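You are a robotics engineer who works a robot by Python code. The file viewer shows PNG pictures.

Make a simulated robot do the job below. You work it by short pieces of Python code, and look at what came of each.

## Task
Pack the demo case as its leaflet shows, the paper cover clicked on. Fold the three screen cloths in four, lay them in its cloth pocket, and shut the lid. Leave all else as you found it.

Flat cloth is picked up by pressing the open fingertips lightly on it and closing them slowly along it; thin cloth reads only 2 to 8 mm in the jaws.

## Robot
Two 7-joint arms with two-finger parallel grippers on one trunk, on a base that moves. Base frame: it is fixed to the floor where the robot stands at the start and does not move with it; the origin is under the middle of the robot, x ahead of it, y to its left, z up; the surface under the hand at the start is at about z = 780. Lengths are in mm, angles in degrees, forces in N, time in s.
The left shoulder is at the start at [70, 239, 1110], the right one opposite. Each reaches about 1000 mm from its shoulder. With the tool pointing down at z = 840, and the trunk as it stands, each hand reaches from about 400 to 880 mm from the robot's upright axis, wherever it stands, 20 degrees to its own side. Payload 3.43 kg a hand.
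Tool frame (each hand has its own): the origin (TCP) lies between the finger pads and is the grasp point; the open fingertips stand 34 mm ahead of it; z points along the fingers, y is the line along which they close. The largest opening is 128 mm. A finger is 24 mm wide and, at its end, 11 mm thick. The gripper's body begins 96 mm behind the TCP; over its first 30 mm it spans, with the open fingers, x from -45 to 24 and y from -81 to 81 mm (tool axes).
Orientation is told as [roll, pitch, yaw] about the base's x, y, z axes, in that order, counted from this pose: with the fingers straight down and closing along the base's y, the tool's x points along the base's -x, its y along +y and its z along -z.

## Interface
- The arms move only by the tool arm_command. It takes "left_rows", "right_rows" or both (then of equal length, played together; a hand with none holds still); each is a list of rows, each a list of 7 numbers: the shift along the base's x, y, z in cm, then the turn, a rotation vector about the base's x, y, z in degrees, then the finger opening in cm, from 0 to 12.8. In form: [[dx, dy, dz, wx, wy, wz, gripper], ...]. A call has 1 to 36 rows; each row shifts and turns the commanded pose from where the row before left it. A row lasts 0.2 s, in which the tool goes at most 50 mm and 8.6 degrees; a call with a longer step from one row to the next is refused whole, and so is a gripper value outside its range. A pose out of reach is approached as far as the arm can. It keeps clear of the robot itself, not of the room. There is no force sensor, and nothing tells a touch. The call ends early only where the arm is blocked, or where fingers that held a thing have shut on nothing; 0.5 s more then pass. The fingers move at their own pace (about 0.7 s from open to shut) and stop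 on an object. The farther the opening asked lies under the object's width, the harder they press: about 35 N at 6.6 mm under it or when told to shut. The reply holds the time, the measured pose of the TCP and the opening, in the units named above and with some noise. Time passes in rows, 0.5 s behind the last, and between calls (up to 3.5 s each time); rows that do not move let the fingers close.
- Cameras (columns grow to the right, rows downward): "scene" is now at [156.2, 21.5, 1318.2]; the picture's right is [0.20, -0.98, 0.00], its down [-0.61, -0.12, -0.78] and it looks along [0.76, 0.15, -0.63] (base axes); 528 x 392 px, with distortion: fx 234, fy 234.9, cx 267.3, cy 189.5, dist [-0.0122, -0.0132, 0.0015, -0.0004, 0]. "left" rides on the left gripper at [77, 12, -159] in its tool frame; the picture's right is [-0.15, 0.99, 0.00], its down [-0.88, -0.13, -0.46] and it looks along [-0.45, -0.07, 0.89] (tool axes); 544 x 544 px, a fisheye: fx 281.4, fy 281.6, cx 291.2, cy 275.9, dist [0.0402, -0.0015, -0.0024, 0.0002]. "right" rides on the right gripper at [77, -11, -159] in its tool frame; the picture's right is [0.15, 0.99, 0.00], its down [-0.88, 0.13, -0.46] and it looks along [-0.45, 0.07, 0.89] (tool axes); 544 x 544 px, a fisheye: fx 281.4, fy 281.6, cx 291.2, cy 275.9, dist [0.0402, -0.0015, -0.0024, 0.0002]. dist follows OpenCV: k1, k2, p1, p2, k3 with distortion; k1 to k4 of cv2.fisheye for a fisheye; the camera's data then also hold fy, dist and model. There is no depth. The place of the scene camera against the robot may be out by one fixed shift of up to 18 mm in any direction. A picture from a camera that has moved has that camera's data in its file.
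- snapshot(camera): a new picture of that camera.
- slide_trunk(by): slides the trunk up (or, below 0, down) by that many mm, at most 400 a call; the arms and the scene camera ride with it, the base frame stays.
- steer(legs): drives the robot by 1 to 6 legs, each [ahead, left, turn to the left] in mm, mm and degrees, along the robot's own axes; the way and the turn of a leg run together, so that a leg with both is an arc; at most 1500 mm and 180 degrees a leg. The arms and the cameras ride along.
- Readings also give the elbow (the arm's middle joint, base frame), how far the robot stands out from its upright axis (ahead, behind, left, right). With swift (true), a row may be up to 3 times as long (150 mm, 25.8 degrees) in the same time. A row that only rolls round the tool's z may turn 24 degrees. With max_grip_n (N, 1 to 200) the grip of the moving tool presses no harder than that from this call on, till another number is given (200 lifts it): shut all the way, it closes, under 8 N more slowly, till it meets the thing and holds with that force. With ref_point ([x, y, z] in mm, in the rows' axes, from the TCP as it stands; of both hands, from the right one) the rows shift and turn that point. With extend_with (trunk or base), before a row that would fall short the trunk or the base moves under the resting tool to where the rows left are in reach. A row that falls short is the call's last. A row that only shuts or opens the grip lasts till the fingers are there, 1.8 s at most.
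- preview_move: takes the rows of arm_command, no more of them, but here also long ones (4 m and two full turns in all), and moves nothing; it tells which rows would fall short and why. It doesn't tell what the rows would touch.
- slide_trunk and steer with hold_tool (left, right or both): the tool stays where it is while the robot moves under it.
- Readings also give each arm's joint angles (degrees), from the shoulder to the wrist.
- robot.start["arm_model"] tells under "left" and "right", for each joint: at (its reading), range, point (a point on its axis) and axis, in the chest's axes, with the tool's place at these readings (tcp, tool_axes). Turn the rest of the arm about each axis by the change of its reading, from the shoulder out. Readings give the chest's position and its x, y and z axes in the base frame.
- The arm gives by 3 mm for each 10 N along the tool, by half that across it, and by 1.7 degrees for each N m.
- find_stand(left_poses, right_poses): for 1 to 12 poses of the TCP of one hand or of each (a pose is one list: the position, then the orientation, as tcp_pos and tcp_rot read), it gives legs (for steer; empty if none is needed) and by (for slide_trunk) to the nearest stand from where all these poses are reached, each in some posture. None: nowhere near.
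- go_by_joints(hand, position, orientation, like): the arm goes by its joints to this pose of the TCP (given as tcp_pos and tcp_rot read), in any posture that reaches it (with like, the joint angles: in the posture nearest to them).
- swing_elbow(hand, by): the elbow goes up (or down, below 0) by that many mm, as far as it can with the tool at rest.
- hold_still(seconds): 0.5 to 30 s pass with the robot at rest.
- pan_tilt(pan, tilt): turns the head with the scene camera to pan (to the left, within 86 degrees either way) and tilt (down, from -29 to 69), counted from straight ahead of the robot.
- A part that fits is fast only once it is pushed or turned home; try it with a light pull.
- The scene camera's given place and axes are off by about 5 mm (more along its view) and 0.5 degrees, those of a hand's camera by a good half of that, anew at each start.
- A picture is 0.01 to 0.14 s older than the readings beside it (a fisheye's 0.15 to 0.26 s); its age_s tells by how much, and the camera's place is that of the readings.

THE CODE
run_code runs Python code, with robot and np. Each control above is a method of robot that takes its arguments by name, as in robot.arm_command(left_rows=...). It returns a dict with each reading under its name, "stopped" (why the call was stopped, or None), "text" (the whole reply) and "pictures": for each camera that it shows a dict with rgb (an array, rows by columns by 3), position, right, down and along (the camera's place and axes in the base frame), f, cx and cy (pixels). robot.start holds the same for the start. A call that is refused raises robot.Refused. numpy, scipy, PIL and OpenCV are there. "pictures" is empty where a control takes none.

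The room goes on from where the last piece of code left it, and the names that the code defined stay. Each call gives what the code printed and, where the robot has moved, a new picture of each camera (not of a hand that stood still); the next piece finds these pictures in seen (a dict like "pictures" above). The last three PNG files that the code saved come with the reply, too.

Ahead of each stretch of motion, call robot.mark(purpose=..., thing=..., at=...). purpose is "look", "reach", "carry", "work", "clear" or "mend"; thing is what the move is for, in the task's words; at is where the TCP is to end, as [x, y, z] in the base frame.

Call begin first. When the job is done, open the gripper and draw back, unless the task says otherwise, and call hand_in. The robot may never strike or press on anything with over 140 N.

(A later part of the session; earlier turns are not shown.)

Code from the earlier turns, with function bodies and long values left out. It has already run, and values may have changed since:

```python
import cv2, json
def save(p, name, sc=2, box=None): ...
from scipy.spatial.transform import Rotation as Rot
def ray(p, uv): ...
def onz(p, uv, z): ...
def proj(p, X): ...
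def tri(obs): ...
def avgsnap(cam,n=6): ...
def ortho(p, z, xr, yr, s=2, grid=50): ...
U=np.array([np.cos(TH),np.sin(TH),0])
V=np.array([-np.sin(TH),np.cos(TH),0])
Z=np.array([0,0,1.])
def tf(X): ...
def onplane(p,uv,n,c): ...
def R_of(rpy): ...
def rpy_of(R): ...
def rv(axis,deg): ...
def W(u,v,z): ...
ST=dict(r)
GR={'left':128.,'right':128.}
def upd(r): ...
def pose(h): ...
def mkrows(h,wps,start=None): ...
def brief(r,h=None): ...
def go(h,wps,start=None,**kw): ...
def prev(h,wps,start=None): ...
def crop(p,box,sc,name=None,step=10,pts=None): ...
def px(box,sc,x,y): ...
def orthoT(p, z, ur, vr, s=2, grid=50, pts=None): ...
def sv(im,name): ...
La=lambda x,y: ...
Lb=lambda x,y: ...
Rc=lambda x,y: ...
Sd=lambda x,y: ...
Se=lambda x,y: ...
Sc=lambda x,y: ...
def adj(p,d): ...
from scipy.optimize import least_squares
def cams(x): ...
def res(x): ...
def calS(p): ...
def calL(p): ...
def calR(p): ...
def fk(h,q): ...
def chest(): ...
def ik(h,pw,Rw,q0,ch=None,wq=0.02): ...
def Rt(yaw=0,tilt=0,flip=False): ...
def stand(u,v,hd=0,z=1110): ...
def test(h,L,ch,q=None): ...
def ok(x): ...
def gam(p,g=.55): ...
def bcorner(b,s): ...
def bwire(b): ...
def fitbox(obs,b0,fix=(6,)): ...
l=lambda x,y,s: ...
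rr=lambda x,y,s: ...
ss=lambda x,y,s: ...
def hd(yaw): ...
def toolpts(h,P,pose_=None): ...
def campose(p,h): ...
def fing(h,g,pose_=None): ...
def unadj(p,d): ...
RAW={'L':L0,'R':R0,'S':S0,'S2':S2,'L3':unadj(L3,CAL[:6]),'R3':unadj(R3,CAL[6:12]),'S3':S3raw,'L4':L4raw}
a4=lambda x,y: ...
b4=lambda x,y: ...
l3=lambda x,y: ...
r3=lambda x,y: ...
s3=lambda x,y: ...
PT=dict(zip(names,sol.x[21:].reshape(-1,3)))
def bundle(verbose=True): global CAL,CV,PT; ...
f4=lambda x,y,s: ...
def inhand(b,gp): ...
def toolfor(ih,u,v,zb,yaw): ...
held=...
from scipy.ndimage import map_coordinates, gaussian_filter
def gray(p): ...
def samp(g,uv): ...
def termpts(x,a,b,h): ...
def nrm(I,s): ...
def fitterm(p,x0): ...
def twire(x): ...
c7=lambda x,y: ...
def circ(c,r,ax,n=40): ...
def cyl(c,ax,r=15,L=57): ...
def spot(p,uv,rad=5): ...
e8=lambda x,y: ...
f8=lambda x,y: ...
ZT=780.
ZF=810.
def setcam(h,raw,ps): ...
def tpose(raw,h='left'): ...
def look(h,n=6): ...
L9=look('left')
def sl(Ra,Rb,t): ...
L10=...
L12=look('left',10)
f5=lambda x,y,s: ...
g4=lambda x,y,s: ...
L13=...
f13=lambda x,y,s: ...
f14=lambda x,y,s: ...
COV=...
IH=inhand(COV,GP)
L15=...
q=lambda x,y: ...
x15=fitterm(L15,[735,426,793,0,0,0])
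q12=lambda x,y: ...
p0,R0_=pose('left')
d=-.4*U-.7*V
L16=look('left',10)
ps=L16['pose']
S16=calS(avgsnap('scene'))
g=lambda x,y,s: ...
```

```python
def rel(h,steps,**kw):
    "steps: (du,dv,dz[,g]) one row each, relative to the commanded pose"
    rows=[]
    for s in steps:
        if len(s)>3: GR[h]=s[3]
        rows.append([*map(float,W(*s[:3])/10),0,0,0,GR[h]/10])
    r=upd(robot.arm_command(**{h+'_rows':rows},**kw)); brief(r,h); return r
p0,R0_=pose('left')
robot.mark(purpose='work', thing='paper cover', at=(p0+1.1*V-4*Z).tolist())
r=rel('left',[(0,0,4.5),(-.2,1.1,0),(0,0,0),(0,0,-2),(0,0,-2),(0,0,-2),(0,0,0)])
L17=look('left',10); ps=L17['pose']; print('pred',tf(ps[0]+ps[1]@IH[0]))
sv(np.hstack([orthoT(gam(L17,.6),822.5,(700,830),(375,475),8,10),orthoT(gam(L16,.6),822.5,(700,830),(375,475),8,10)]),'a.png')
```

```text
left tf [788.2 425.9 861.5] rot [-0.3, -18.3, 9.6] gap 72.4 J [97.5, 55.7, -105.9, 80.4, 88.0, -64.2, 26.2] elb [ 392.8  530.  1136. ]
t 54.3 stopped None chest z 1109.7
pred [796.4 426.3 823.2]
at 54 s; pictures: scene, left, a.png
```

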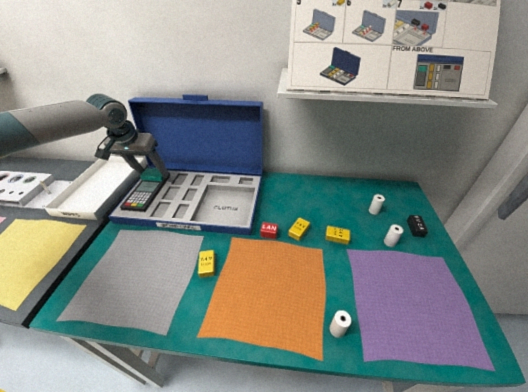

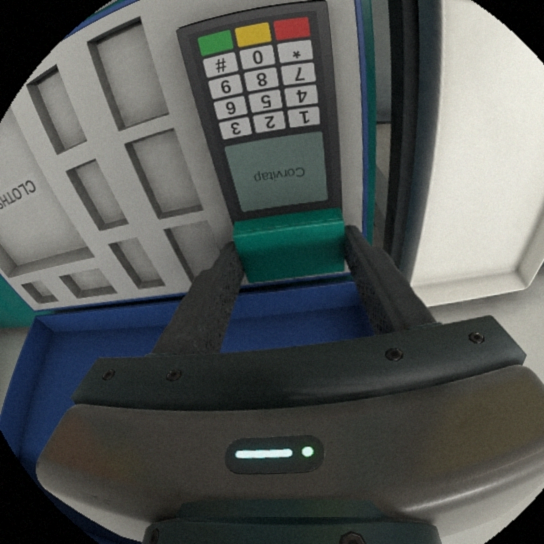

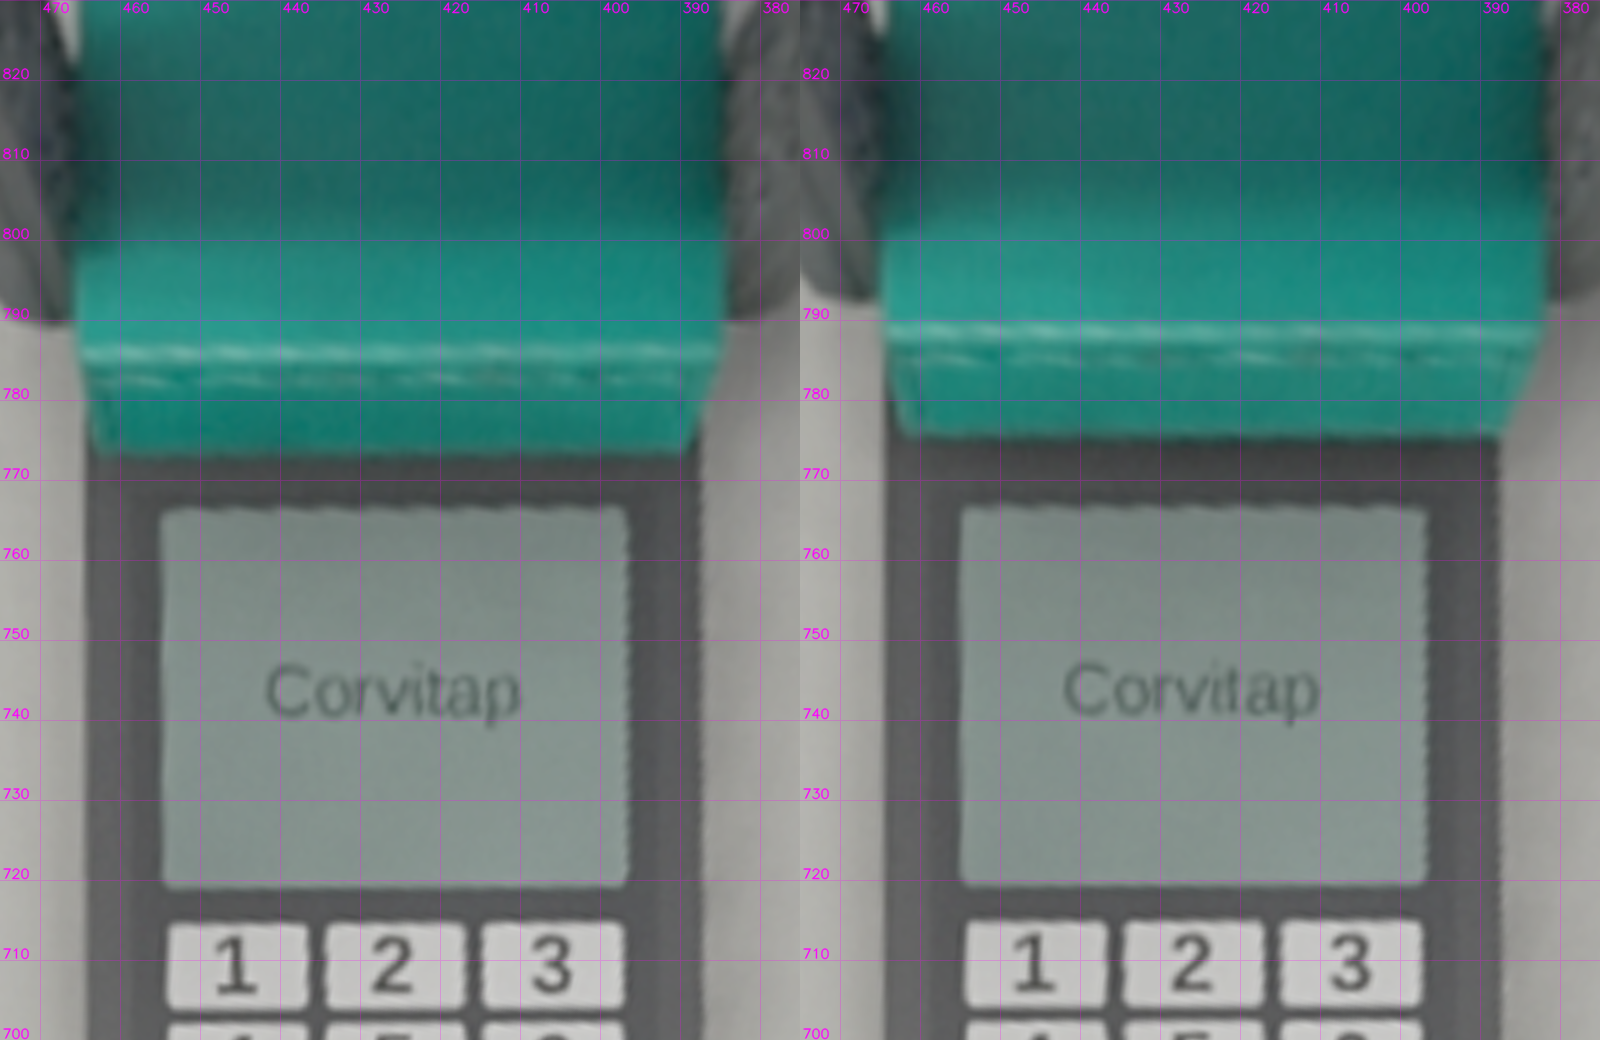

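```python
p0,R0_=pose('left')
robot.mark(purpose='work', thing='paper cover', at=(p0-1*Z).tolist())
r=rel('left',[(0,0,-3),(0,0,-3),(0,0,-3),(0,0,0),(0,0,0)])
L18=look('left',8); ps=L18['pose']; print('pred',tf(ps[0]+ps[1]@IH[0]))
robot.mark(purpose='work', thing='paper cover', at=(p0+4*Z).tolist())
r=rel('left',[(0,0,6),(0,0,5),(0,0,3),(0,0,2),(0,0,0)])
L19=look('left',8); ps=L19['pose']; print('pred',tf(ps[0]+ps[1]@IH[0]))
for p in (L17,L18,L19): fitterm(p,x15)
sv(np.hstack([crop(gam(p,.55),(210,160,370,300),5,None,20,held(IH,COV,p['pose'])) for p in (L18,L19)]),'a.png')
```

```text
left tf [788.3 425.4 860.4] rot [-0.1, -18.4, 9.5] gap 72.4 J [97.1, 55.4, -105.7, 80.0, 87.7, -64.1, 26.2] elb [ 393.6  528.9 1134. ]
t 55.4 stopped None chest z 1109.8
pred [796.3 426.  822. ]
left tf [788.6 425.6 864.4] rot [-0.4, -18.4, 9.6] gap 72.4 J [98.7, 55.6, -107.3, 80.6, 88.7, -63.9, 26.3] elb [ 391.8  530.2 1141. ]
t 56.6 stopped None chest z 1109.2
pred [796.7 426.2 825.9]
pose [736.37, 426.03, 792.84, 0.2, -0.39, 0.25] rms 0.25
pose [736.17, 426.11, 792.85, 0.17, -0.19, 0.26] rms 0.24
pose [736.61, 426.1, 796.59, -0.17, -0.3, 0.25] rms 0.24
at 57 s; pictures: scene, a.png
```

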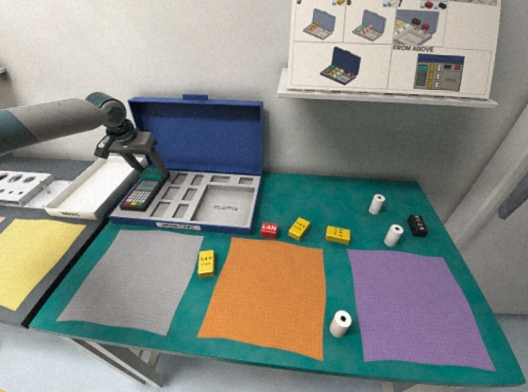

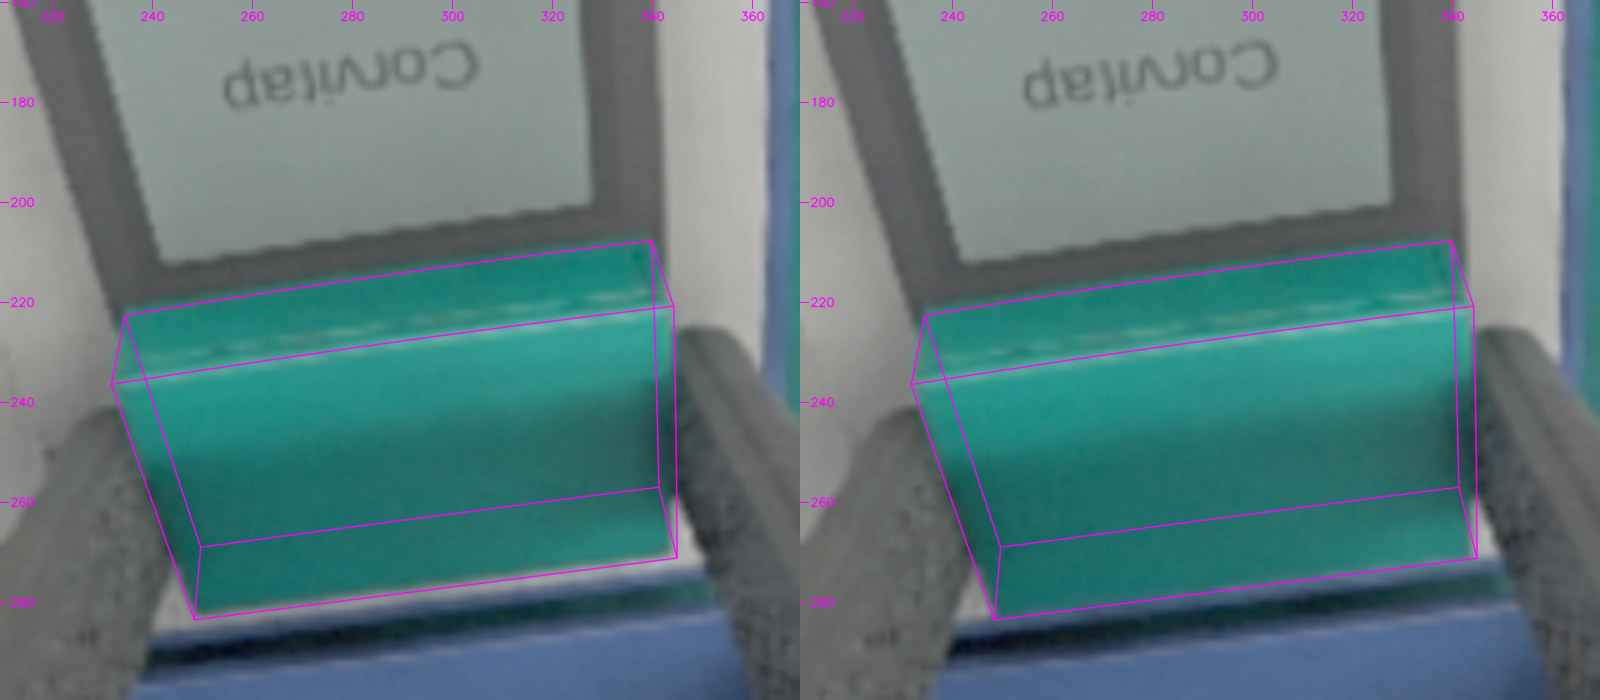

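```python
PK={'b1':[628.5,692.8,326,365],'b2':[702.2,766.5,326,365],'b3':[775.9,840.2,326,365],'r1':[631.5,690.3,266.8,299.2],'r2':[705,763.9,266.8,299.2],'r3':[778.7,837.6,266.8,299.2],'ad':[803.8,840.2,175.5,238.5],'lan':[804,840.4,94.3,139.8],'cloth':[627,789.5,79.5,243]}
def maskhand(p,h='left'):
    "True where fingers/body/held thing may hide the scene"
    m=np.zeros(p['rgb'].shape[:2],np.uint8); g=ST[h+'_finger_gap'] if 'gap' not in p else p['gap']; ps=p.get('pose') or tpose(RAW[p['key']])
    for s in(1,-1):
        P=[[x,s*y,z] for x in(-14,14) for y in(g/2-2,g/2+22) for z in np.linspace(-96,36,8)]
        cv2.fillConvexPoly(m,cv2.convexHull(proj(p,toolpts(h,P,ps)).astype(np.int32)),1)
    P=[[x,y,z] for x in(-45,27) for y in np.linspace(-85,85,12) for z in(-94,-126)]
    cv2.fillConvexPoly(m,cv2.convexHull(proj(p,toolpts(h,P,ps)).astype(np.int32)),1)
    for wire in p.get('hide',[]): cv2.fillConvexPoly(m,cv2.convexHull(proj(p,np.vstack(wire)).astype(np.int32)),1)
    yy,xx=np.mgrid[:544,:544]; m[np.hypot(xx-p['cx'],yy-p['cy'])>300]=1; m[:3]=1; m[:,:3]=1; m[:,-3:]=1; m[-3:]=1
    return cv2.dilate(m,np.ones((5,5),np.uint8))>0
def edges(p,keys,rng=2.6):
    g=np.log(gray(p)+10); m=maskhand(p); out=[]; t=np.arange(-rng-1,rng+1.01,.1)
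    for k in keys:
        u0,u1,v0,v1=PK[k]
        for j,(n,val,a,b) in enumerate([(U,u0,v0,v1),(U,u1,v0,v1),(V,v0,u0,u1),(V,v1,u0,u1)]):
            tv=V if n is U else U
            for c in np.arange(a+6,b-5,7.):
                P=(val+t)[:,None,None]*n+(c+np.arange(-3,3.1,1))[None,:,None]*tv+ZF*Z
                uv=proj(p,P.reshape(-1,3))
                if uv.min()<0 or uv.max()>543 or m[uv[:,1].astype(int),uv[:,0].astype(int)].any(): continue
                pr=samp(g,uv).reshape(P.shape[:2]).mean(1); d=np.gradient(gaussian_filter(pr,3),.1)*(-1 if j in(0,2) else 1)  # foam brighter than the pocket
                d=d[10:-10]; i=np.argmax(d)
                if i in(0,len(d)-1) or d[i]<.06: continue
                mmpx=(t[-1]-t[0])/np.linalg.norm(uv.reshape(P.shape[0],-1,2)[-1,3]-uv.reshape(P.shape[0],-1,2)[0,3])
                out.append((k,j,c,t[10+i],d[i],mmpx))
    return out
def register(p,keys=None,c0=(734,345),rad=170,dz=False):
    E=edges(p,keys or list(PK)); A=[];b=[];w=[]
    cu,cv_=tf(p['position'])[:2]; H=p['position'][2]-ZF
    for k,j,c,o,s,mp in E:
        val=PK[k][j]; uu,vv=(val,c) if j<2 else (c,val)
        A.append([1,0,-(vv-c0[1]),(uu-cu)/H] if j<2 else [0,1,(uu-c0[0]),(vv-cv_)/H]); b.append(o); w.append(np.exp(-((uu-c0[0])**2+(vv-c0[1])**2)/2/rad**2)/mp)
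    A=np.array(A);b=np.array(b);w=np.array(w)
    s=least_squares(lambda x:np.r_[w*(A@x-b)/.3,x[3]/.5,x[2]/.005],np.zeros(4),loss='soft_l1')
    x=s.x; du=x[0]+x[3]*(c0[0]-cu)/H; dv=x[1]+x[3]*(c0[1]-cv_)/H
    print('reg n=%d(u %d) du %.2f dv %.2f yaw %.2f dz %.2f mad %.2f'%(len(b),int(A[:,0].sum()),du,dv,np.degrees(x[2]),x[3],np.median(np.abs(A@x-b))))
    return np.array([du,dv,np.degrees(x[2])]),[(e[0],e[1],r_,ww) for e,r_,ww in zip(E,b-A@x,w)]
views=[dict(CV['L'],key='L',gap=128),dict(CV['L3'],key='L3',gap=128),dict(CV['L7'],key='L7',gap=94),dict(L15,gap=73),dict(L17,gap=73)]
for it in range(2):
    allr=[]
    for p in views: allr+=register(p,rad=400)[1]
    for k in PK:
        for j in range(4):
            rs=[(r_,w) for kk,jj,r_,w in allr if kk==k and jj==j]
            if len(rs)>=3: PK[k][j]+=float(np.median([a for a,_ in rs]))
for k,v in PK.items(): print(k,np.round(v,1),'c',round((v[0]+v[1])/2,1),round((v[2]+v[3])/2,1),'size',round(v[1]-v[0],1),round(v[3]-v[2],1))
Lc=CV['L']; fb=lambda x,y,s:(Lc,px((0,20),4,x,y),s); fs=lambda x,y,s:(CV['S'],px((190,160),6,x,y),s); fr=lambda x,y,s:(CV['R'],px((110,85),4,x,y),s)
BA=fitbox([fb(568,352,(-1,-1,1)),fb(643,281,(-1,1,1)),fb(753,428,(1,1,1)),fb(672,492,(1,-1,1)),fs(97,509,(1,1,1)),fs(180,499,(1,-1,1)),fs(192,622,(-1,-1,1)),fr(1552,503,(-1,-1,1)),fr(1616,494,(-1,1,1)),fr(1612,632,(1,1,1)),fr(1552,647,(1,-1,1))],[515,163,14,61,35,22,ZT])
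```

```text
reg n=216(u 96) du -0.03 dv 0.17 yaw 0.16 dz 0.38 mad 0.19
reg n=218(u 85) du -0.13 dv 0.01 yaw 0.21 dz 0.38 mad 0.19
reg n=126(u 62) du 0.16 dv 0.13 yaw 0.04 dz 0.27 mad 0.25
reg n=182(u 84) du 0.86 dv -0.52 yaw 0.11 dz -0.09 mad 0.23
reg n=171(u 81) du 0.51 dv 0.50 yaw 0.09 dz -0.14 mad 0.18
reg n=217(u 97) du -0.06 dv 0.15 yaw 0.18 dz 0.22 mad 0.16
reg n=219(u 86) du -0.10 dv -0.01 yaw 0.21 dz 0.35 mad 0.14
reg n=126(u 62) du -0.02 dv 0.25 yaw 0.11 dz 0.18 mad 0.18
reg n=182(u 84) du 0.84 dv -0.55 yaw 0.13 dz -0.06 mad 0.11
reg n=171(u 81) du 0.47 dv 0.48 yaw 0.11 dz -0.08 mad 0.08
b1 [628.6 693.  326.2 364.9] c 660.8 345.6 size 64.3 38.7
b2 [702.3 766.5 326.4 365. ] c 734.4 345.7 size 64.1 38.7
b3 [775.9 839.8 326.6 365.3] c 807.8 345.9 size 63.9 38.7
r1 [631.6 690.6 266.4 299.1] c 661.1 282.8 size 59.0 32.7
r2 [705.  764.1 266.6 299.3] c 734.6 282.9 size 59.1 32.7
r3 [778.7 837.5 266.8 299.3] c 808.1 283.1 size 58.9 32.5
ad [803.1 839.3 174.4 238.1] c 821.2 206.3 size 36.2 63.7
lan [803.6 839.8  93.9 139.3] c 821.7 116.6 size 36.2 45.4
cloth [626.9 789.5  79.5 242.9] c 708.2 161.2 size 162.7 163.4
box [511.3 160.   15.5  63.8  34.7  20.7 780. ] rms 0.56
at 57 s; pictures: none, as the robot has not moved
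```

```python
Rg=Rt(BA[2],0); pg=W(BA[0],BA[1],ZT+9+34)
robot.mark(purpose='clear', thing='paper cover', at=W(770,425,900).tolist())
r=rel('left',[(0,0,-3),(0,0,-2.7),(0,0,0),(0,0,0,84)])
p0,R0_=pose('left')
wl=[dict(p=p0+42*Z-14*U,v=22,b=20),dict(p=W(590,235,915),R=Rg,g=58,b=70),dict(p=pg+42*Z,v=34)]
x=prev('left',wl+[dict(p=pg)])
if ok(x):
    robot.mark(purpose='reach', thing='battery', at=pg.tolist())
    r=go('left',wl)
    L20=look('left')
    crop(gam(L20,.9),(220,140,370,290),8,'a.png',20,bwire(BA))
```

```text
left tf [788.1 425.6 860.9] rot [-0.3, -18.3, 9.6] gap 84.4 J [98.3, 55.6, -107.3, 80.6, 88.5, -63.7, 26.4] elb [ 392.8  530.  1139. ]
t 57.7 stopped None chest z 1109.3
15 rows: every row is in reach
left tf [511.  159.3 864.4] rot [0.3, 0.1, 24.7] gap 58.4 J [103.1, 46.3, -107.8, 131.4, 91.3, -78.0, 99.0] elb [ 438.7  482.1 1172. ]
t 61.2 stopped None chest z 1109.3
  err [-0.3 -0.6 -0.6] ang 0.3
at 61 s; pictures: scene, left, a.png
```

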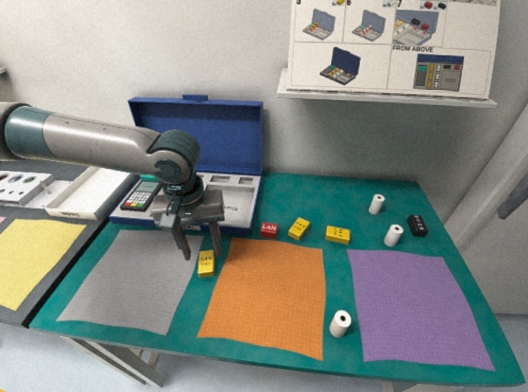

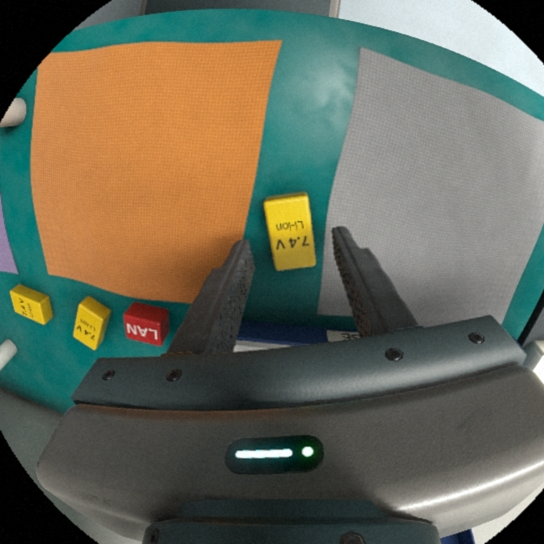

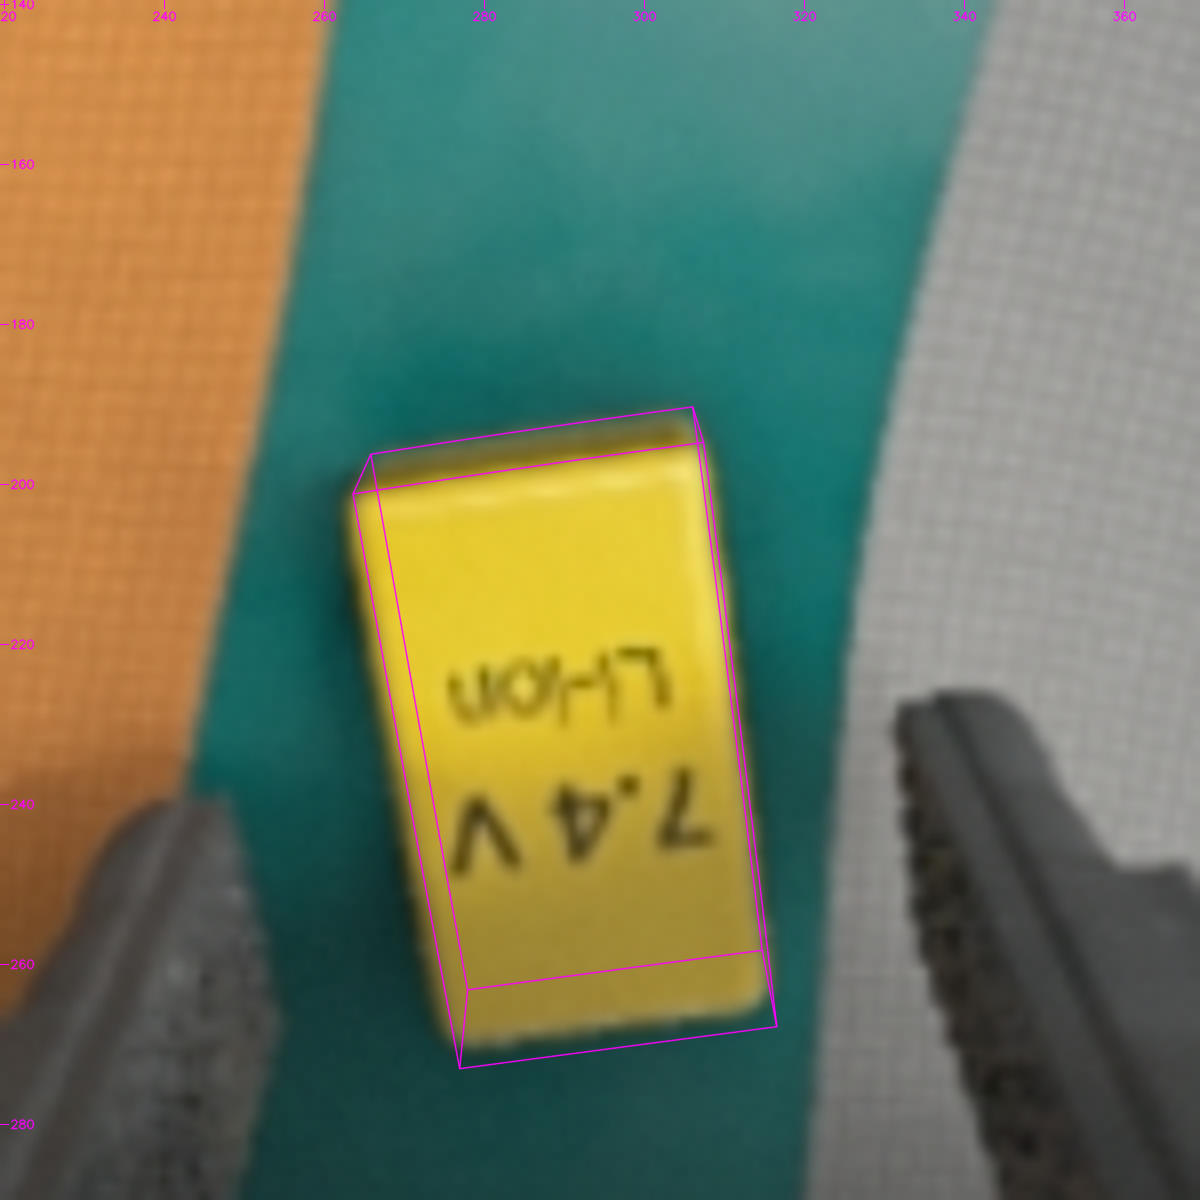

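```python
_sp=np.array([[np.cos(a)*np.cos(b),np.sin(a)*np.cos(b),np.sin(b)] for a in np.linspace(0,2*np.pi,12,endpoint=False) for b in np.radians([-90,-60,-30,0,30,60,90])])
def silpts(b,rad):
    u,v,yaw,L,Wd,H,z0=b; bi=[u,v,yaw,L-2*rad,Wd-2*rad,H-2*rad,z0+rad]
    C=np.array([bcorner(bi,(i,j,k)) for i in(1,-1) for j in(1,-1) for k in(0,1)])
    return (C[:,None]+rad*_sp[None]).reshape(-1,3)
def pin(p,uv):
    d=ray(p,uv)@np.array([p['right'],p['down'],p['along']]).T; return d[:,:2]/d[:,2:]*281
def hullp(p,b,rad):
    c=(silpts(b,rad)-p['position'])@np.array([p['right'],p['down'],p['along']]).T; q=c[:,:2]/c[:,2:]*281
    from scipy.spatial import ConvexHull
    h=ConvexHull(q); return q[h.vertices],h.equations
def unpin(p,q):
    d=np.c_[q/281,np.ones(len(q))]@np.array([p['right'],p['down'],p['along']]); return proj(p,p['position']+200*d)
def score(p,kind):
    I=p['rgb'].astype(float)
    if kind=='y': return I[...,0]-I[...,2]
    if kind=='r': return I[...,0]-I[...,1]
    if kind=='k': return -(I[...,1]+I[...,2]*.5-I[...,0]*1.5)
def fitsil(ps,b0,kind,free=(0,1,2),rad=2.,show=None,usemask=True):
    b=np.array(b0,float); free=list(free)
    for rng in (5,3,2):
        E=[]
        for p in ps:
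            hv,_=hullp(p,b,rad); hv=np.vstack([hv,hv[:1]]); s=np.r_[0,np.cumsum(np.linalg.norm(np.diff(hv,axis=0),axis=1))]; ss_=np.linspace(0,s[-1],100,endpoint=False)
            f=lambda t:unpin(p,np.c_[np.interp(t%s[-1],s,hv[:,0]),np.interp(t%s[-1],s,hv[:,1])])
            c=f(ss_); tg=f(ss_+.5)-f(ss_-.5); n=np.c_[tg[:,1],-tg[:,0]]; n/=np.linalg.norm(n,axis=1,keepdims=True)
            if ((c-c.mean(0))*n).sum()<0: n=-n
            S=gaussian_filter(score(p,kind),.6); t=np.arange(-rng,rng+.01,.1); e=[]
            m=maskhand(dict(p,hide=[])) if (usemask and 'pose' in p and 'gap' in p) else None
            for ci,ni in zip(c,n):
                uv=ci+t[:,None]*ni
                if uv.min()<1 or uv[:,0].max()>S.shape[1]-2 or uv[:,1].max()>S.shape[0]-2: continue
                if m is not None and m[int(ci[1]),int(ci[0])]: continue
                d=-np.gradient(gaussian_filter(samp(S,uv),4),.1); i=np.argmax(d)
                if 0<i<len(t)-1 and d[i]>4: e.append(uv[i])
            E.append(pin(p,np.array(e)))
        def res(x):
            bb=b.copy(); bb[free]=x; o=[]
            for p,e in zip(ps,E):
                eq=hullp(p,bb,rad)[1]; o.append((e@eq[:,:2].T+eq[:,2]).max(1))
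            return np.concatenate(o)
        so=least_squares(res,b[free],loss='soft_l1',f_scale=.4,diff_step=1e-4,jac=lambda x:np.stack([(res(x+d)-res(x-d))/.1 for d in np.eye(len(x))*.05],1)); b[free]=so.x
    print('sil',np.round(b,2).tolist(),'n',len(so.fun),'mad %.2f'%np.median(np.abs(so.fun)))
    return b
def showsil(p,b,rad=2.,sc=6,half=(70,70),g=.8):
    hv=hullp(p,b,rad)[0]; hv=np.vstack([hv,hv[:1]]); hv=np.vstack([np.linspace(a,c,4) for a,c in zip(hv[:-1],hv[1:])]); uv=unpin(p,hv); c=uv.mean(0).astype(int)
    d=np.c_[hv/281,np.ones(len(hv))]@np.array([p['right'],p['down'],p['along']])
    return crop(gam(p,g),(c[0]-half[0],c[1]-half[1],c[0]+half[0],c[1]+half[1]),sc,None,20,[p['position']+200*d])
BC=fitsil([CV['L4'],CV['R'],CV['L8'],L9,CV['R3']],[637.5,-174,-99,62,36,22,ZT],'y',(0,1,2,3,4,5))
BB=fitsil([CV['L4'],L13,CV['L8'],L9,CV['L']],[647.5,-68,-28,62,36,22,ZT],'y',(0,1,2,3,4,5))
BA=fitsil([L20,CV['L'],CV['L3'],CV['R']],[511,160,15,62,36,22,ZT],'y',(0,1,2,3,4,5))
sv(np.hstack([showsil(CV['L4'],BC,sc=4),showsil(L13,BB,sc=4),showsil(L20,BA,sc=4)]),'a.png')
```

```text
sil [637.78, -173.66, -99.19, 59.79, 35.32, 22.19, 780.0] n 500 mad 0.32
sil [648.01, -68.05, -28.06, 60.97, 35.44, 21.99, 780.0] n 499 mad 0.37
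sil [510.27, 159.05, 14.97, 60.21, 35.48, 22.73, 780.0] n 400 mad 0.25
at 61 s; pictures: a.png
```

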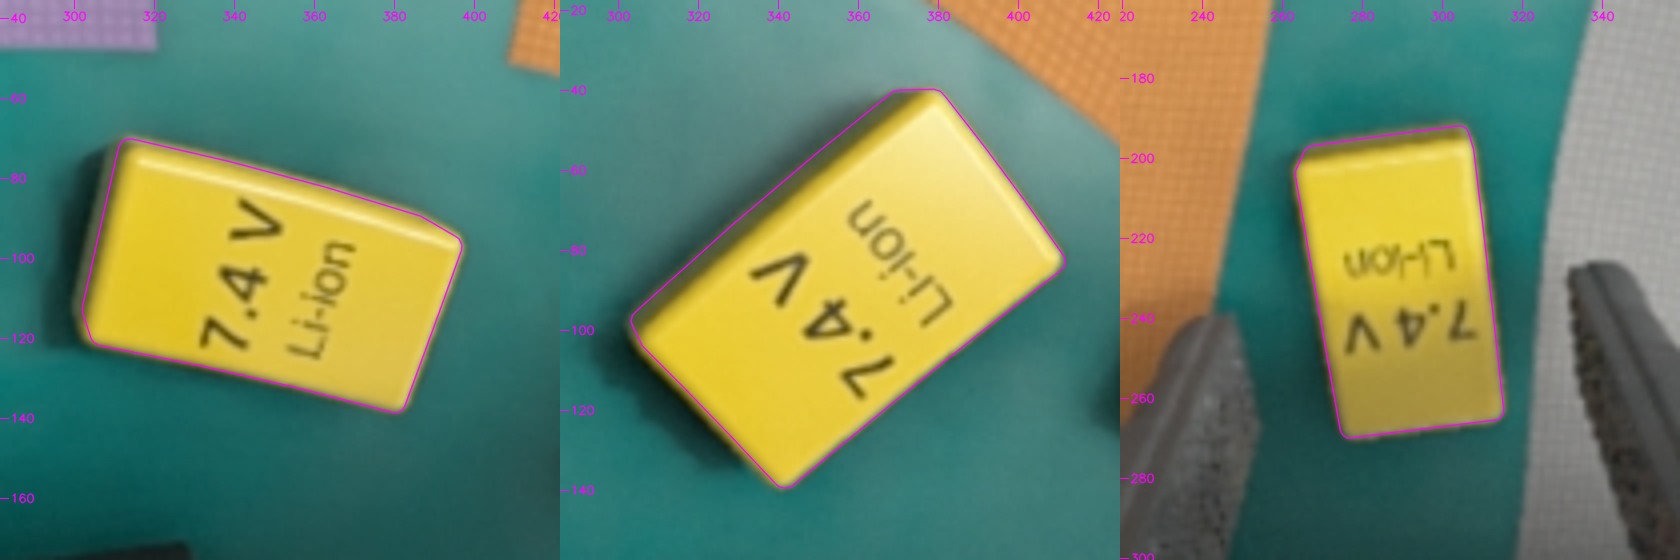

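```python
BD=[60.6,35.5,22.2]
def pc(k): v=PK[k]; return (v[0]+v[1])/2,(v[2]+v[3])/2
BA[3:6]=BD; BA=fitsil([L20],BA,'y')
Rg=Rt(BA[2],0); pg=W(BA[0],BA[1],ZT+9+34)
robot.mark(purpose='reach', thing='battery', at=pg.tolist())
r=go('left',[dict(p=pg+10*Z,R=Rg,v=18),dict(p=pg,v=7),dict(n=1),dict(g=0)])
Lg=look('left'); GP=Lg['pose']; b=fitsil([Lg],BA,'y'); IH=inhand(b,GP); print(IH[0])
im1=showsil(Lg,b,sc=5)
if 32<r['left_finger_gap']<38:
    pa,Ra=toolfor(IH,*pc('b3'),ZF+9,.12)
    wl=[dict(p=GP[0]+62*Z,v=26,b=30),dict(p=pa+24*Z-25*U-15*V,R=Ra,b=25),dict(p=pa,v=20)]
    x=prev('left',wl)
    if ok(x):
        robot.mark(purpose='carry', thing='battery', at=(pa-17*Z).tolist())
        r=go('left',wl)
        Lh=look('left'); ps=Lh['pose']; c=tf(ps[0]+ps[1]@IH[0]); yw=Rot.from_matrix(ps[1]@IH[1]).as_euler('xyz',degrees=True); print('pred',c,yw)
        bh=fitsil([Lh],[c[0],c[1],yw[2],*BD,c[2]],'y')
        Lh['gap']=36; Lh['hide']=[held(IH,b,ps)]; rg,_=register(Lh,c0=pc('b3'))
        sv(np.hstack([im1,showsil(Lh,bh,sc=5)]),'a.png')
```

```text
sil [510.21, 159.15, 15.06, 60.6, 35.5, 22.2, 780.0] n 100 mad 0.26
left tf [509.9 159.3 823.1] rot [0.0, 0.0, 24.2] gap 35.2 J [99.2, 45.8, -110.8, 131.2, 85.3, -75.1, 99.7] elb [ 444.5  480.1 1150. ]
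t 63.3 stopped None chest z 1109.3
  err [-0.3  0.2  0.1] ang 0.1
sil [509.64, 160.16, 14.89, 60.6, 35.5, 22.2, 780.0] n 99 mad 0.37
[ 0.   0.7 42.9]
13 rows: every row is in reach
left tf [808.5 344.7 861.8] rot [-0.2, 0.1, 9.3] gap 35.2 J [96.4, 38.3, -105.7, 60.6, 100.4, -82.1, 21.0] elb [ 480.7  434.7 1140. ]
t 66.5 stopped None chest z 1109.0
  err [ 0.6 -0.5 -0.1] ang 0.2
pred [808.3 345.4 818.9] [-0.2  0.1  0. ]
sil [808.34, 345.43, -0.01, 60.6, 35.5, 22.2, 818.92] n 100 mad 0.36
reg n=201(u 82) du 0.99 dv 0.31 yaw 0.10 dz -0.31 mad 0.14
at 66 s; pictures: scene, left, a.png
```

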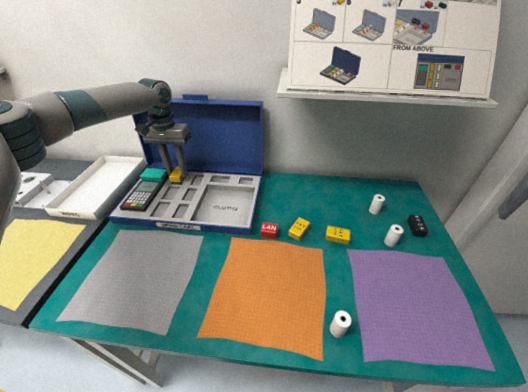

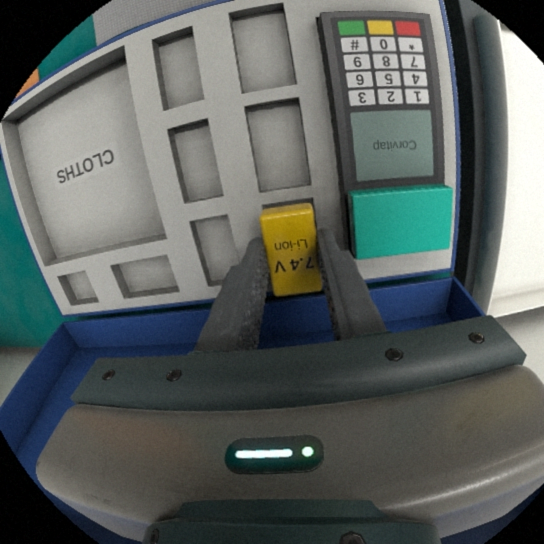

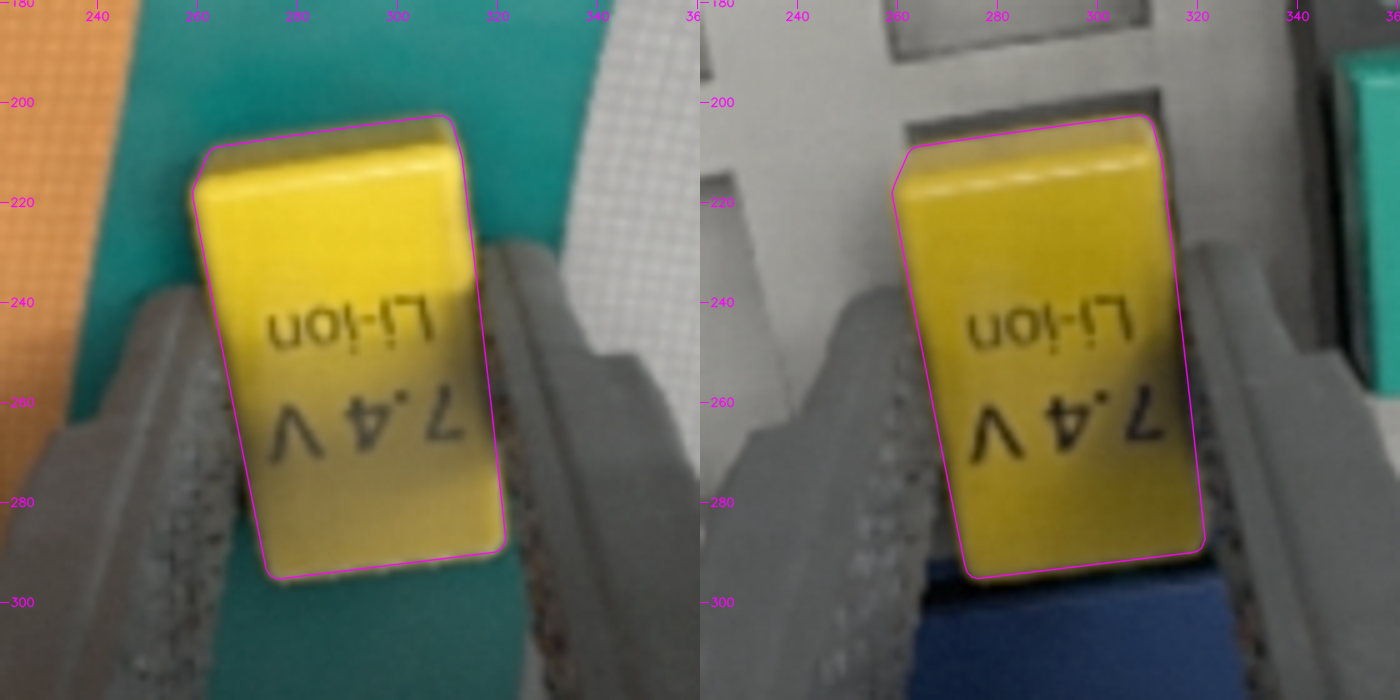

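```python
def lowest(ps): return min((ps[0]+ps[1]@np.array([x,0,34]))[2] for x in(12,-12))
def setdown(key,bh,rg,thing,gopen,clear=.7):
    ps=pose('left'); d=W(pc(key)[0]+rg[0]-bh[0],pc(key)[1]+rg[1]-bh[1],0); dz=ZF+clear-lowest(ps); print('corr',tf(d),dz)
    dy=rg[2]-bh[2] if abs(rg[2]-bh[2])>.5 else 0
    robot.mark(purpose='carry', thing=thing, at=(ps[0]+d+dz*Z).tolist())
    r=go('left',[dict(p=ps[0]+d+dz*.3*Z,R=rv(Z,dy)@ps[1],n=1),dict(p=ps[0]+d+dz*Z,v=4.5),dict(n=1)])
    e=r['left_tcp_pos'][2]-(ps[0][2]+dz)
    if e>2: print('NOT DOWN',e); return False
    robot.mark(purpose='clear', thing=thing, at=(ps[0]+d+(dz+40)*Z).tolist())
    r=go('left',[dict(g=gopen)]); return True
def boxgrasp(b,tilt,h,yaw=None):
    yaw=b[2] if yaw is None else yaw; t=np.radians(tilt)
    Rg=Rt(yaw,tilt); return W(b[0],b[1],ZT+h+34*np.cos(t)+12*np.sin(t))-28*np.sin(t)*hd(yaw),Rg
if setdown('b3',bh,rg,'battery',44):
    Lq=look('left',4); im1=crop(gam(Lq,.8),(220,170,370,320),5)
    pg,Rg=boxgrasp(BB,10,9); p0,R0_=pose('left')
    wl=[dict(p=p0+42*Z-5*U,v=22,b=20),dict(p=W(665,130,900),R=sl(R0_,Rg,.7),g=56,b=100),dict(p=pg+42*Z-5*U,R=Rg)]
    x=prev('left',wl+[dict(p=pg)])
    if ok(x):
        robot.mark(purpose='reach', thing='battery', at=pg.tolist())
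        r=go('left',wl); Lp=look('left'); BB[3:6]=BD; BB=fitsil([Lp],BB,'y')
        sv(np.hstack([im1,showsil(Lp,BB,sc=5,half=(75,75))]),'a.png')
```

```text
corr [0.5 0.8 0. ] -17.1241514975344
left tf [809.6 345.6 845.1] rot [-0.2, 0.2, 9.4] gap 35.2 J [94.8, 38.1, -105.4, 60.0, 99.8, -81.0, 20.7] elb [ 482.5  433.4 1131. ]
t 67.6 stopped None chest z 1109.0
  err [ 0.6 -0.   0.4] ang 0.1
left tf [809.5 346.  845.3] rot [-0.2, 0.2, 9.4] gap 44.0 J [94.8, 38.0, -105.4, 59.8, 99.8, -81.1, 20.6] elb [ 482.5  433.4 1131. ]
t 68.1 stopped None chest z 1109.0
  err [-0.   0.4  0.2] ang 0.0
14 rows: every row is in reach
left tf [638.  -66.6 865.7] rot [0.3, -10.1, -18.8] gap 56.0 J [99.4, 15.7, -103.4, 103.8, 87.0, -72.3, 60.6] elb [ 542.7  279.8 1170. ]
t 71.3 stopped None chest z 1108.6
  err [-0.8 -0.8 -0.9] ang 0.3
sil [647.01, -69.09, -28.19, 60.6, 35.5, 22.2, 780.0] n 100 mad 0.21
at 71 s; pictures: scene, left, a.png
```

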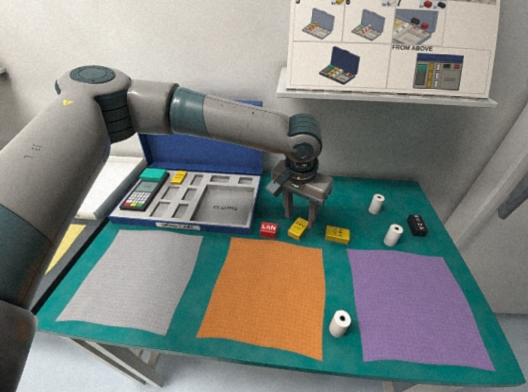

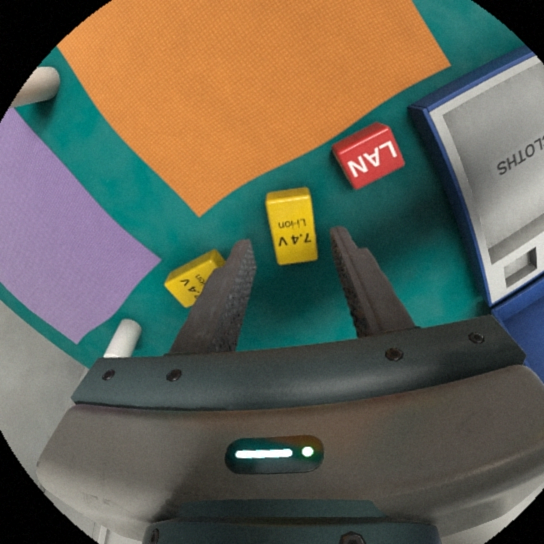

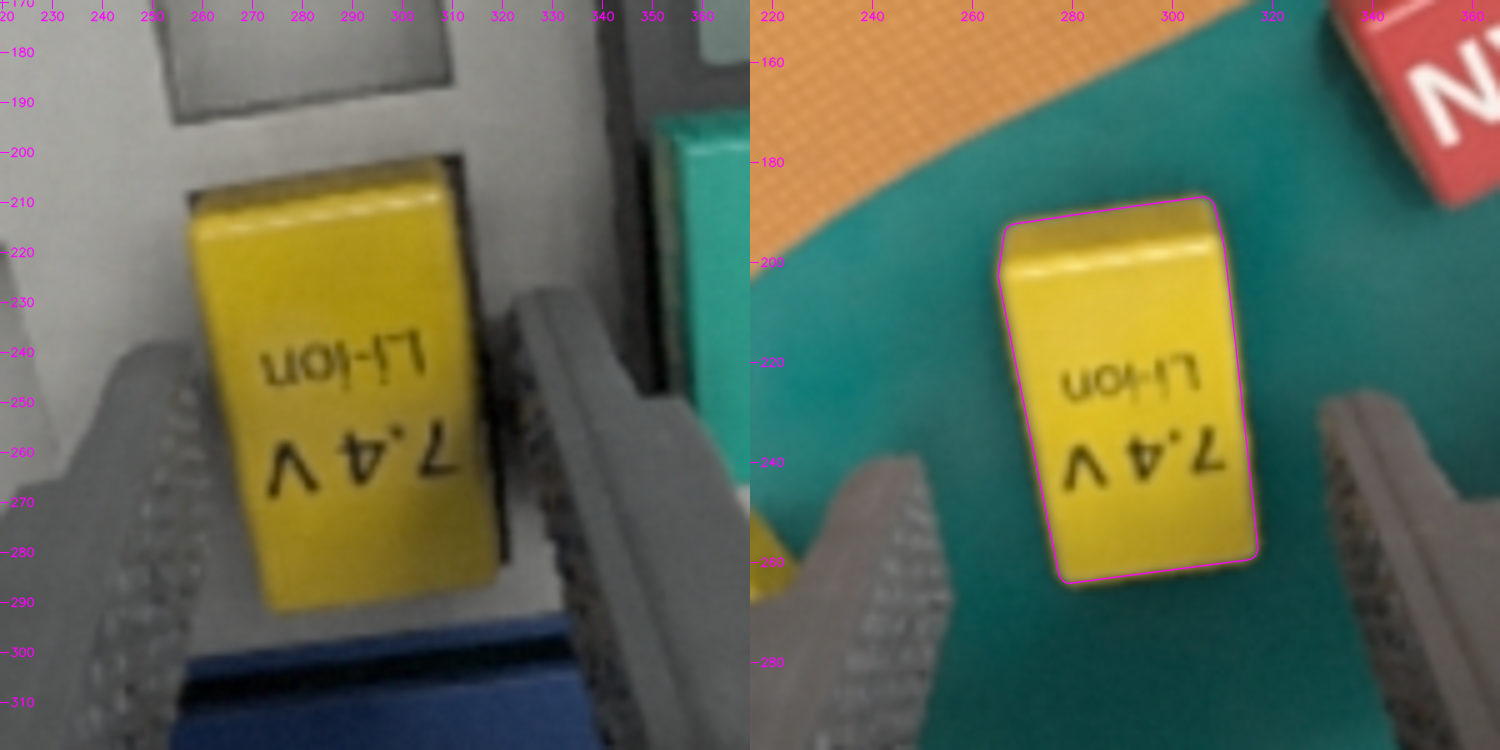

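```python
FILLED=['b3']
def grab(b,kind,tilt,h,thing,yaw=None,rad=2.):
    pg,Rg=boxgrasp(b,tilt,h,yaw)
    robot.mark(purpose='reach', thing=thing, at=pg.tolist())
    r=go('left',[dict(p=pg+10*Z,R=Rg,v=18),dict(p=pg,v=7),dict(n=1),dict(g=0)])
    Lg=look('left'); b2=fitsil([Lg],b,kind,rad=rad); ih=inhand(b2,Lg['pose']); print('ih',ih[0]); return Lg,b2,ih,r['left_finger_gap']
def hoverfit(ih,b,kind,key,rad=2.):
    Lh=look('left'); ps=Lh['pose']; c=tf(ps[0]+ps[1]@ih[0]); yw=Rot.from_matrix(ps[1]@ih[1]).as_euler('xyz',degrees=True); print('pred',c,yw)
    bh=fitsil([Lh],[c[0],c[1],yw[2],*b[3:6],c[2]],kind,rad=rad)
    Lh['gap']=ST['left_finger_gap']; Lh['hide']=[held(ih,b,ps)]+[bwire([*pc(k),0,PK[k][1]-PK[k][0],PK[k][3]-PK[k][2],21,ZF]) for k in FILLED]
    rg,_=register(Lh,[k for k in PK if k not in FILLED],c0=pc(key)); return Lh,bh,rg
Lg,b,IH,gap=grab(BB,'y',10,9,'battery'); GP=Lg['pose']
if 32<gap<38:
    pa,Ra=toolfor(IH,*pc('b2'),ZF+9,.12)
    wl=[dict(p=GP[0]+62*Z-12*U,v=26,b=30),dict(p=W(665,150,900),R=sl(GP[1],Ra,.7),b=80),dict(p=pa+26*Z-8*U-25*V,R=Ra,b=25),dict(p=pa,v=20)]
    if ok(prev('left',wl)):
        robot.mark(purpose='carry', thing='battery', at=(pa-17*Z).tolist())
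        r=go('left',wl); Lh,bh,rg=hoverfit(IH,b,'y','b2')
        sv(np.hstack([showsil(Lg,b,sc=5),showsil(Lh,bh,sc=5)]),'a.png')
```

```text
left tf [642.6 -66.9 824.8] rot [-0.2, -10.2, -18.8] gap 35.2 J [96.2, 15.3, -105.9, 102.6, 83.5, -69.3, 60.8] elb [ 546.3  277.2 1146. ]
t 73.8 stopped None chest z 1109.2
  err [-0.2 -0.1  0.2] ang 0.3
sil [647.3, -68.88, -28.57, 60.6, 35.5, 22.2, 780.0] n 100 mad 0.38
ih [ 2.8  0.5 45.1]
15 rows: every row is in reach
left tf [730.2 345.3 864. ] rot [-0.1, -10.1, 9.8] gap 35.2 J [100.2, 53.9, -107.4, 92.8, 89.1, -72.5, 39.6] elb [ 400.6  521.7 1150. ]
t 78.0 stopped None chest z 1110.3
  err [1.  0.  0.1] ang 0.2
pred [735.3 346.  819.1] [0.1 0.1 0. ]
sil [735.29, 346.26, 0.73, 60.6, 35.5, 22.2, 819.06] n 83 mad 0.19
reg n=161(u 71) du 0.19 dv -0.94 yaw 0.18 dz -0.18 mad 0.09
at 78 s; pictures: scene, left, a.png
```

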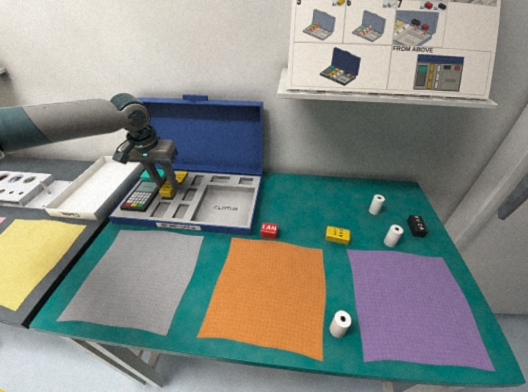

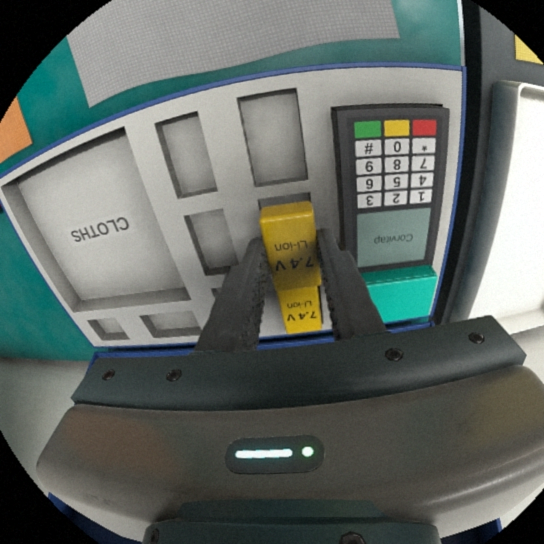

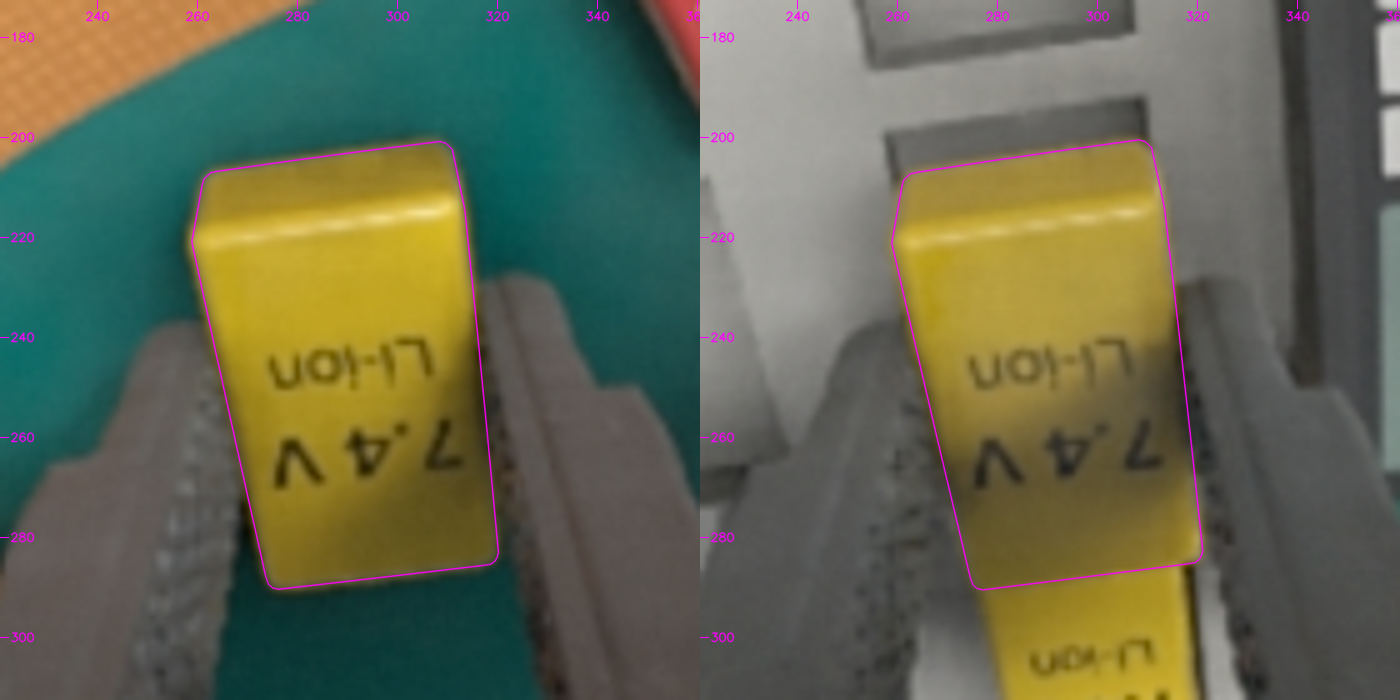

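```python
bh[1]=346.1; bh[2]=.4
if setdown('b2',bh,rg,'battery',44):
    FILLED.append('b2')
    Lq=look('left',4); im1=crop(gam(Lq,.8),(220,170,370,320),5)
    pg,Rg=boxgrasp(BC,0,9); p0,R0_=pose('left')
    wl=[dict(p=p0+42*Z-8*U,v=22,b=20),dict(p=W(625,60,895),R=sl(R0_,Rg,.6),g=56,b=100),dict(p=pg+42*Z-3*U,R=Rg)]
    if ok(prev('left',wl+[dict(p=pg)])):
        robot.mark(purpose='reach', thing='battery', at=pg.tolist())
        r=go('left',wl); Lp=look('left'); BC[3:6]=BD; BC=fitsil([Lp],BC,'y')
        sv(np.hstack([im1,showsil(Lp,BC,sc=5,half=(75,75))]),'a.png')
```

```text
corr [-0.7 -1.3  0. ] -17.648963394477164
left tf [729.3 343.9 846.5] rot [-0.1, -10.1, 9.8] gap 35.2 J [98.5, 53.8, -107.6, 93.0, 87.9, -71.1, 40.1] elb [ 402.5  521.3 1142. ]
t 79.1 stopped None chest z 1110.3
  err [-0.2 -0.2  0.2] ang 0.0
left tf [729.1 343.7 846.6] rot [-0.5, -10.1, 9.8] gap 44.0 J [98.4, 53.9, -107.4, 92.9, 88.2, -70.9, 39.8] elb [ 401.7  522.5 1142. ]
t 79.7 stopped None chest z 1110.3
  err [-0.1 -0.2  0.1] ang 0.4
17 rows: every row is in reach
left tf [ 634.6 -174.1  864.8] rot [0.0, 0.1, -90.2] gap 56.0 J [96.5, -1.2, -100.1, 82.1, 97.8, -80.8, -17.4] elb [ 552.7  153.6 1153. ]
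t 83.5 stopped None chest z 1109.5
  err [-0.2 -0.4 -0.2] ang 0.2
sil [638.79, -175.73, -99.28, 60.6, 35.5, 22.2, 780.0] n 100 mad 0.20
at 83 s; pictures: scene, left, a.png
```

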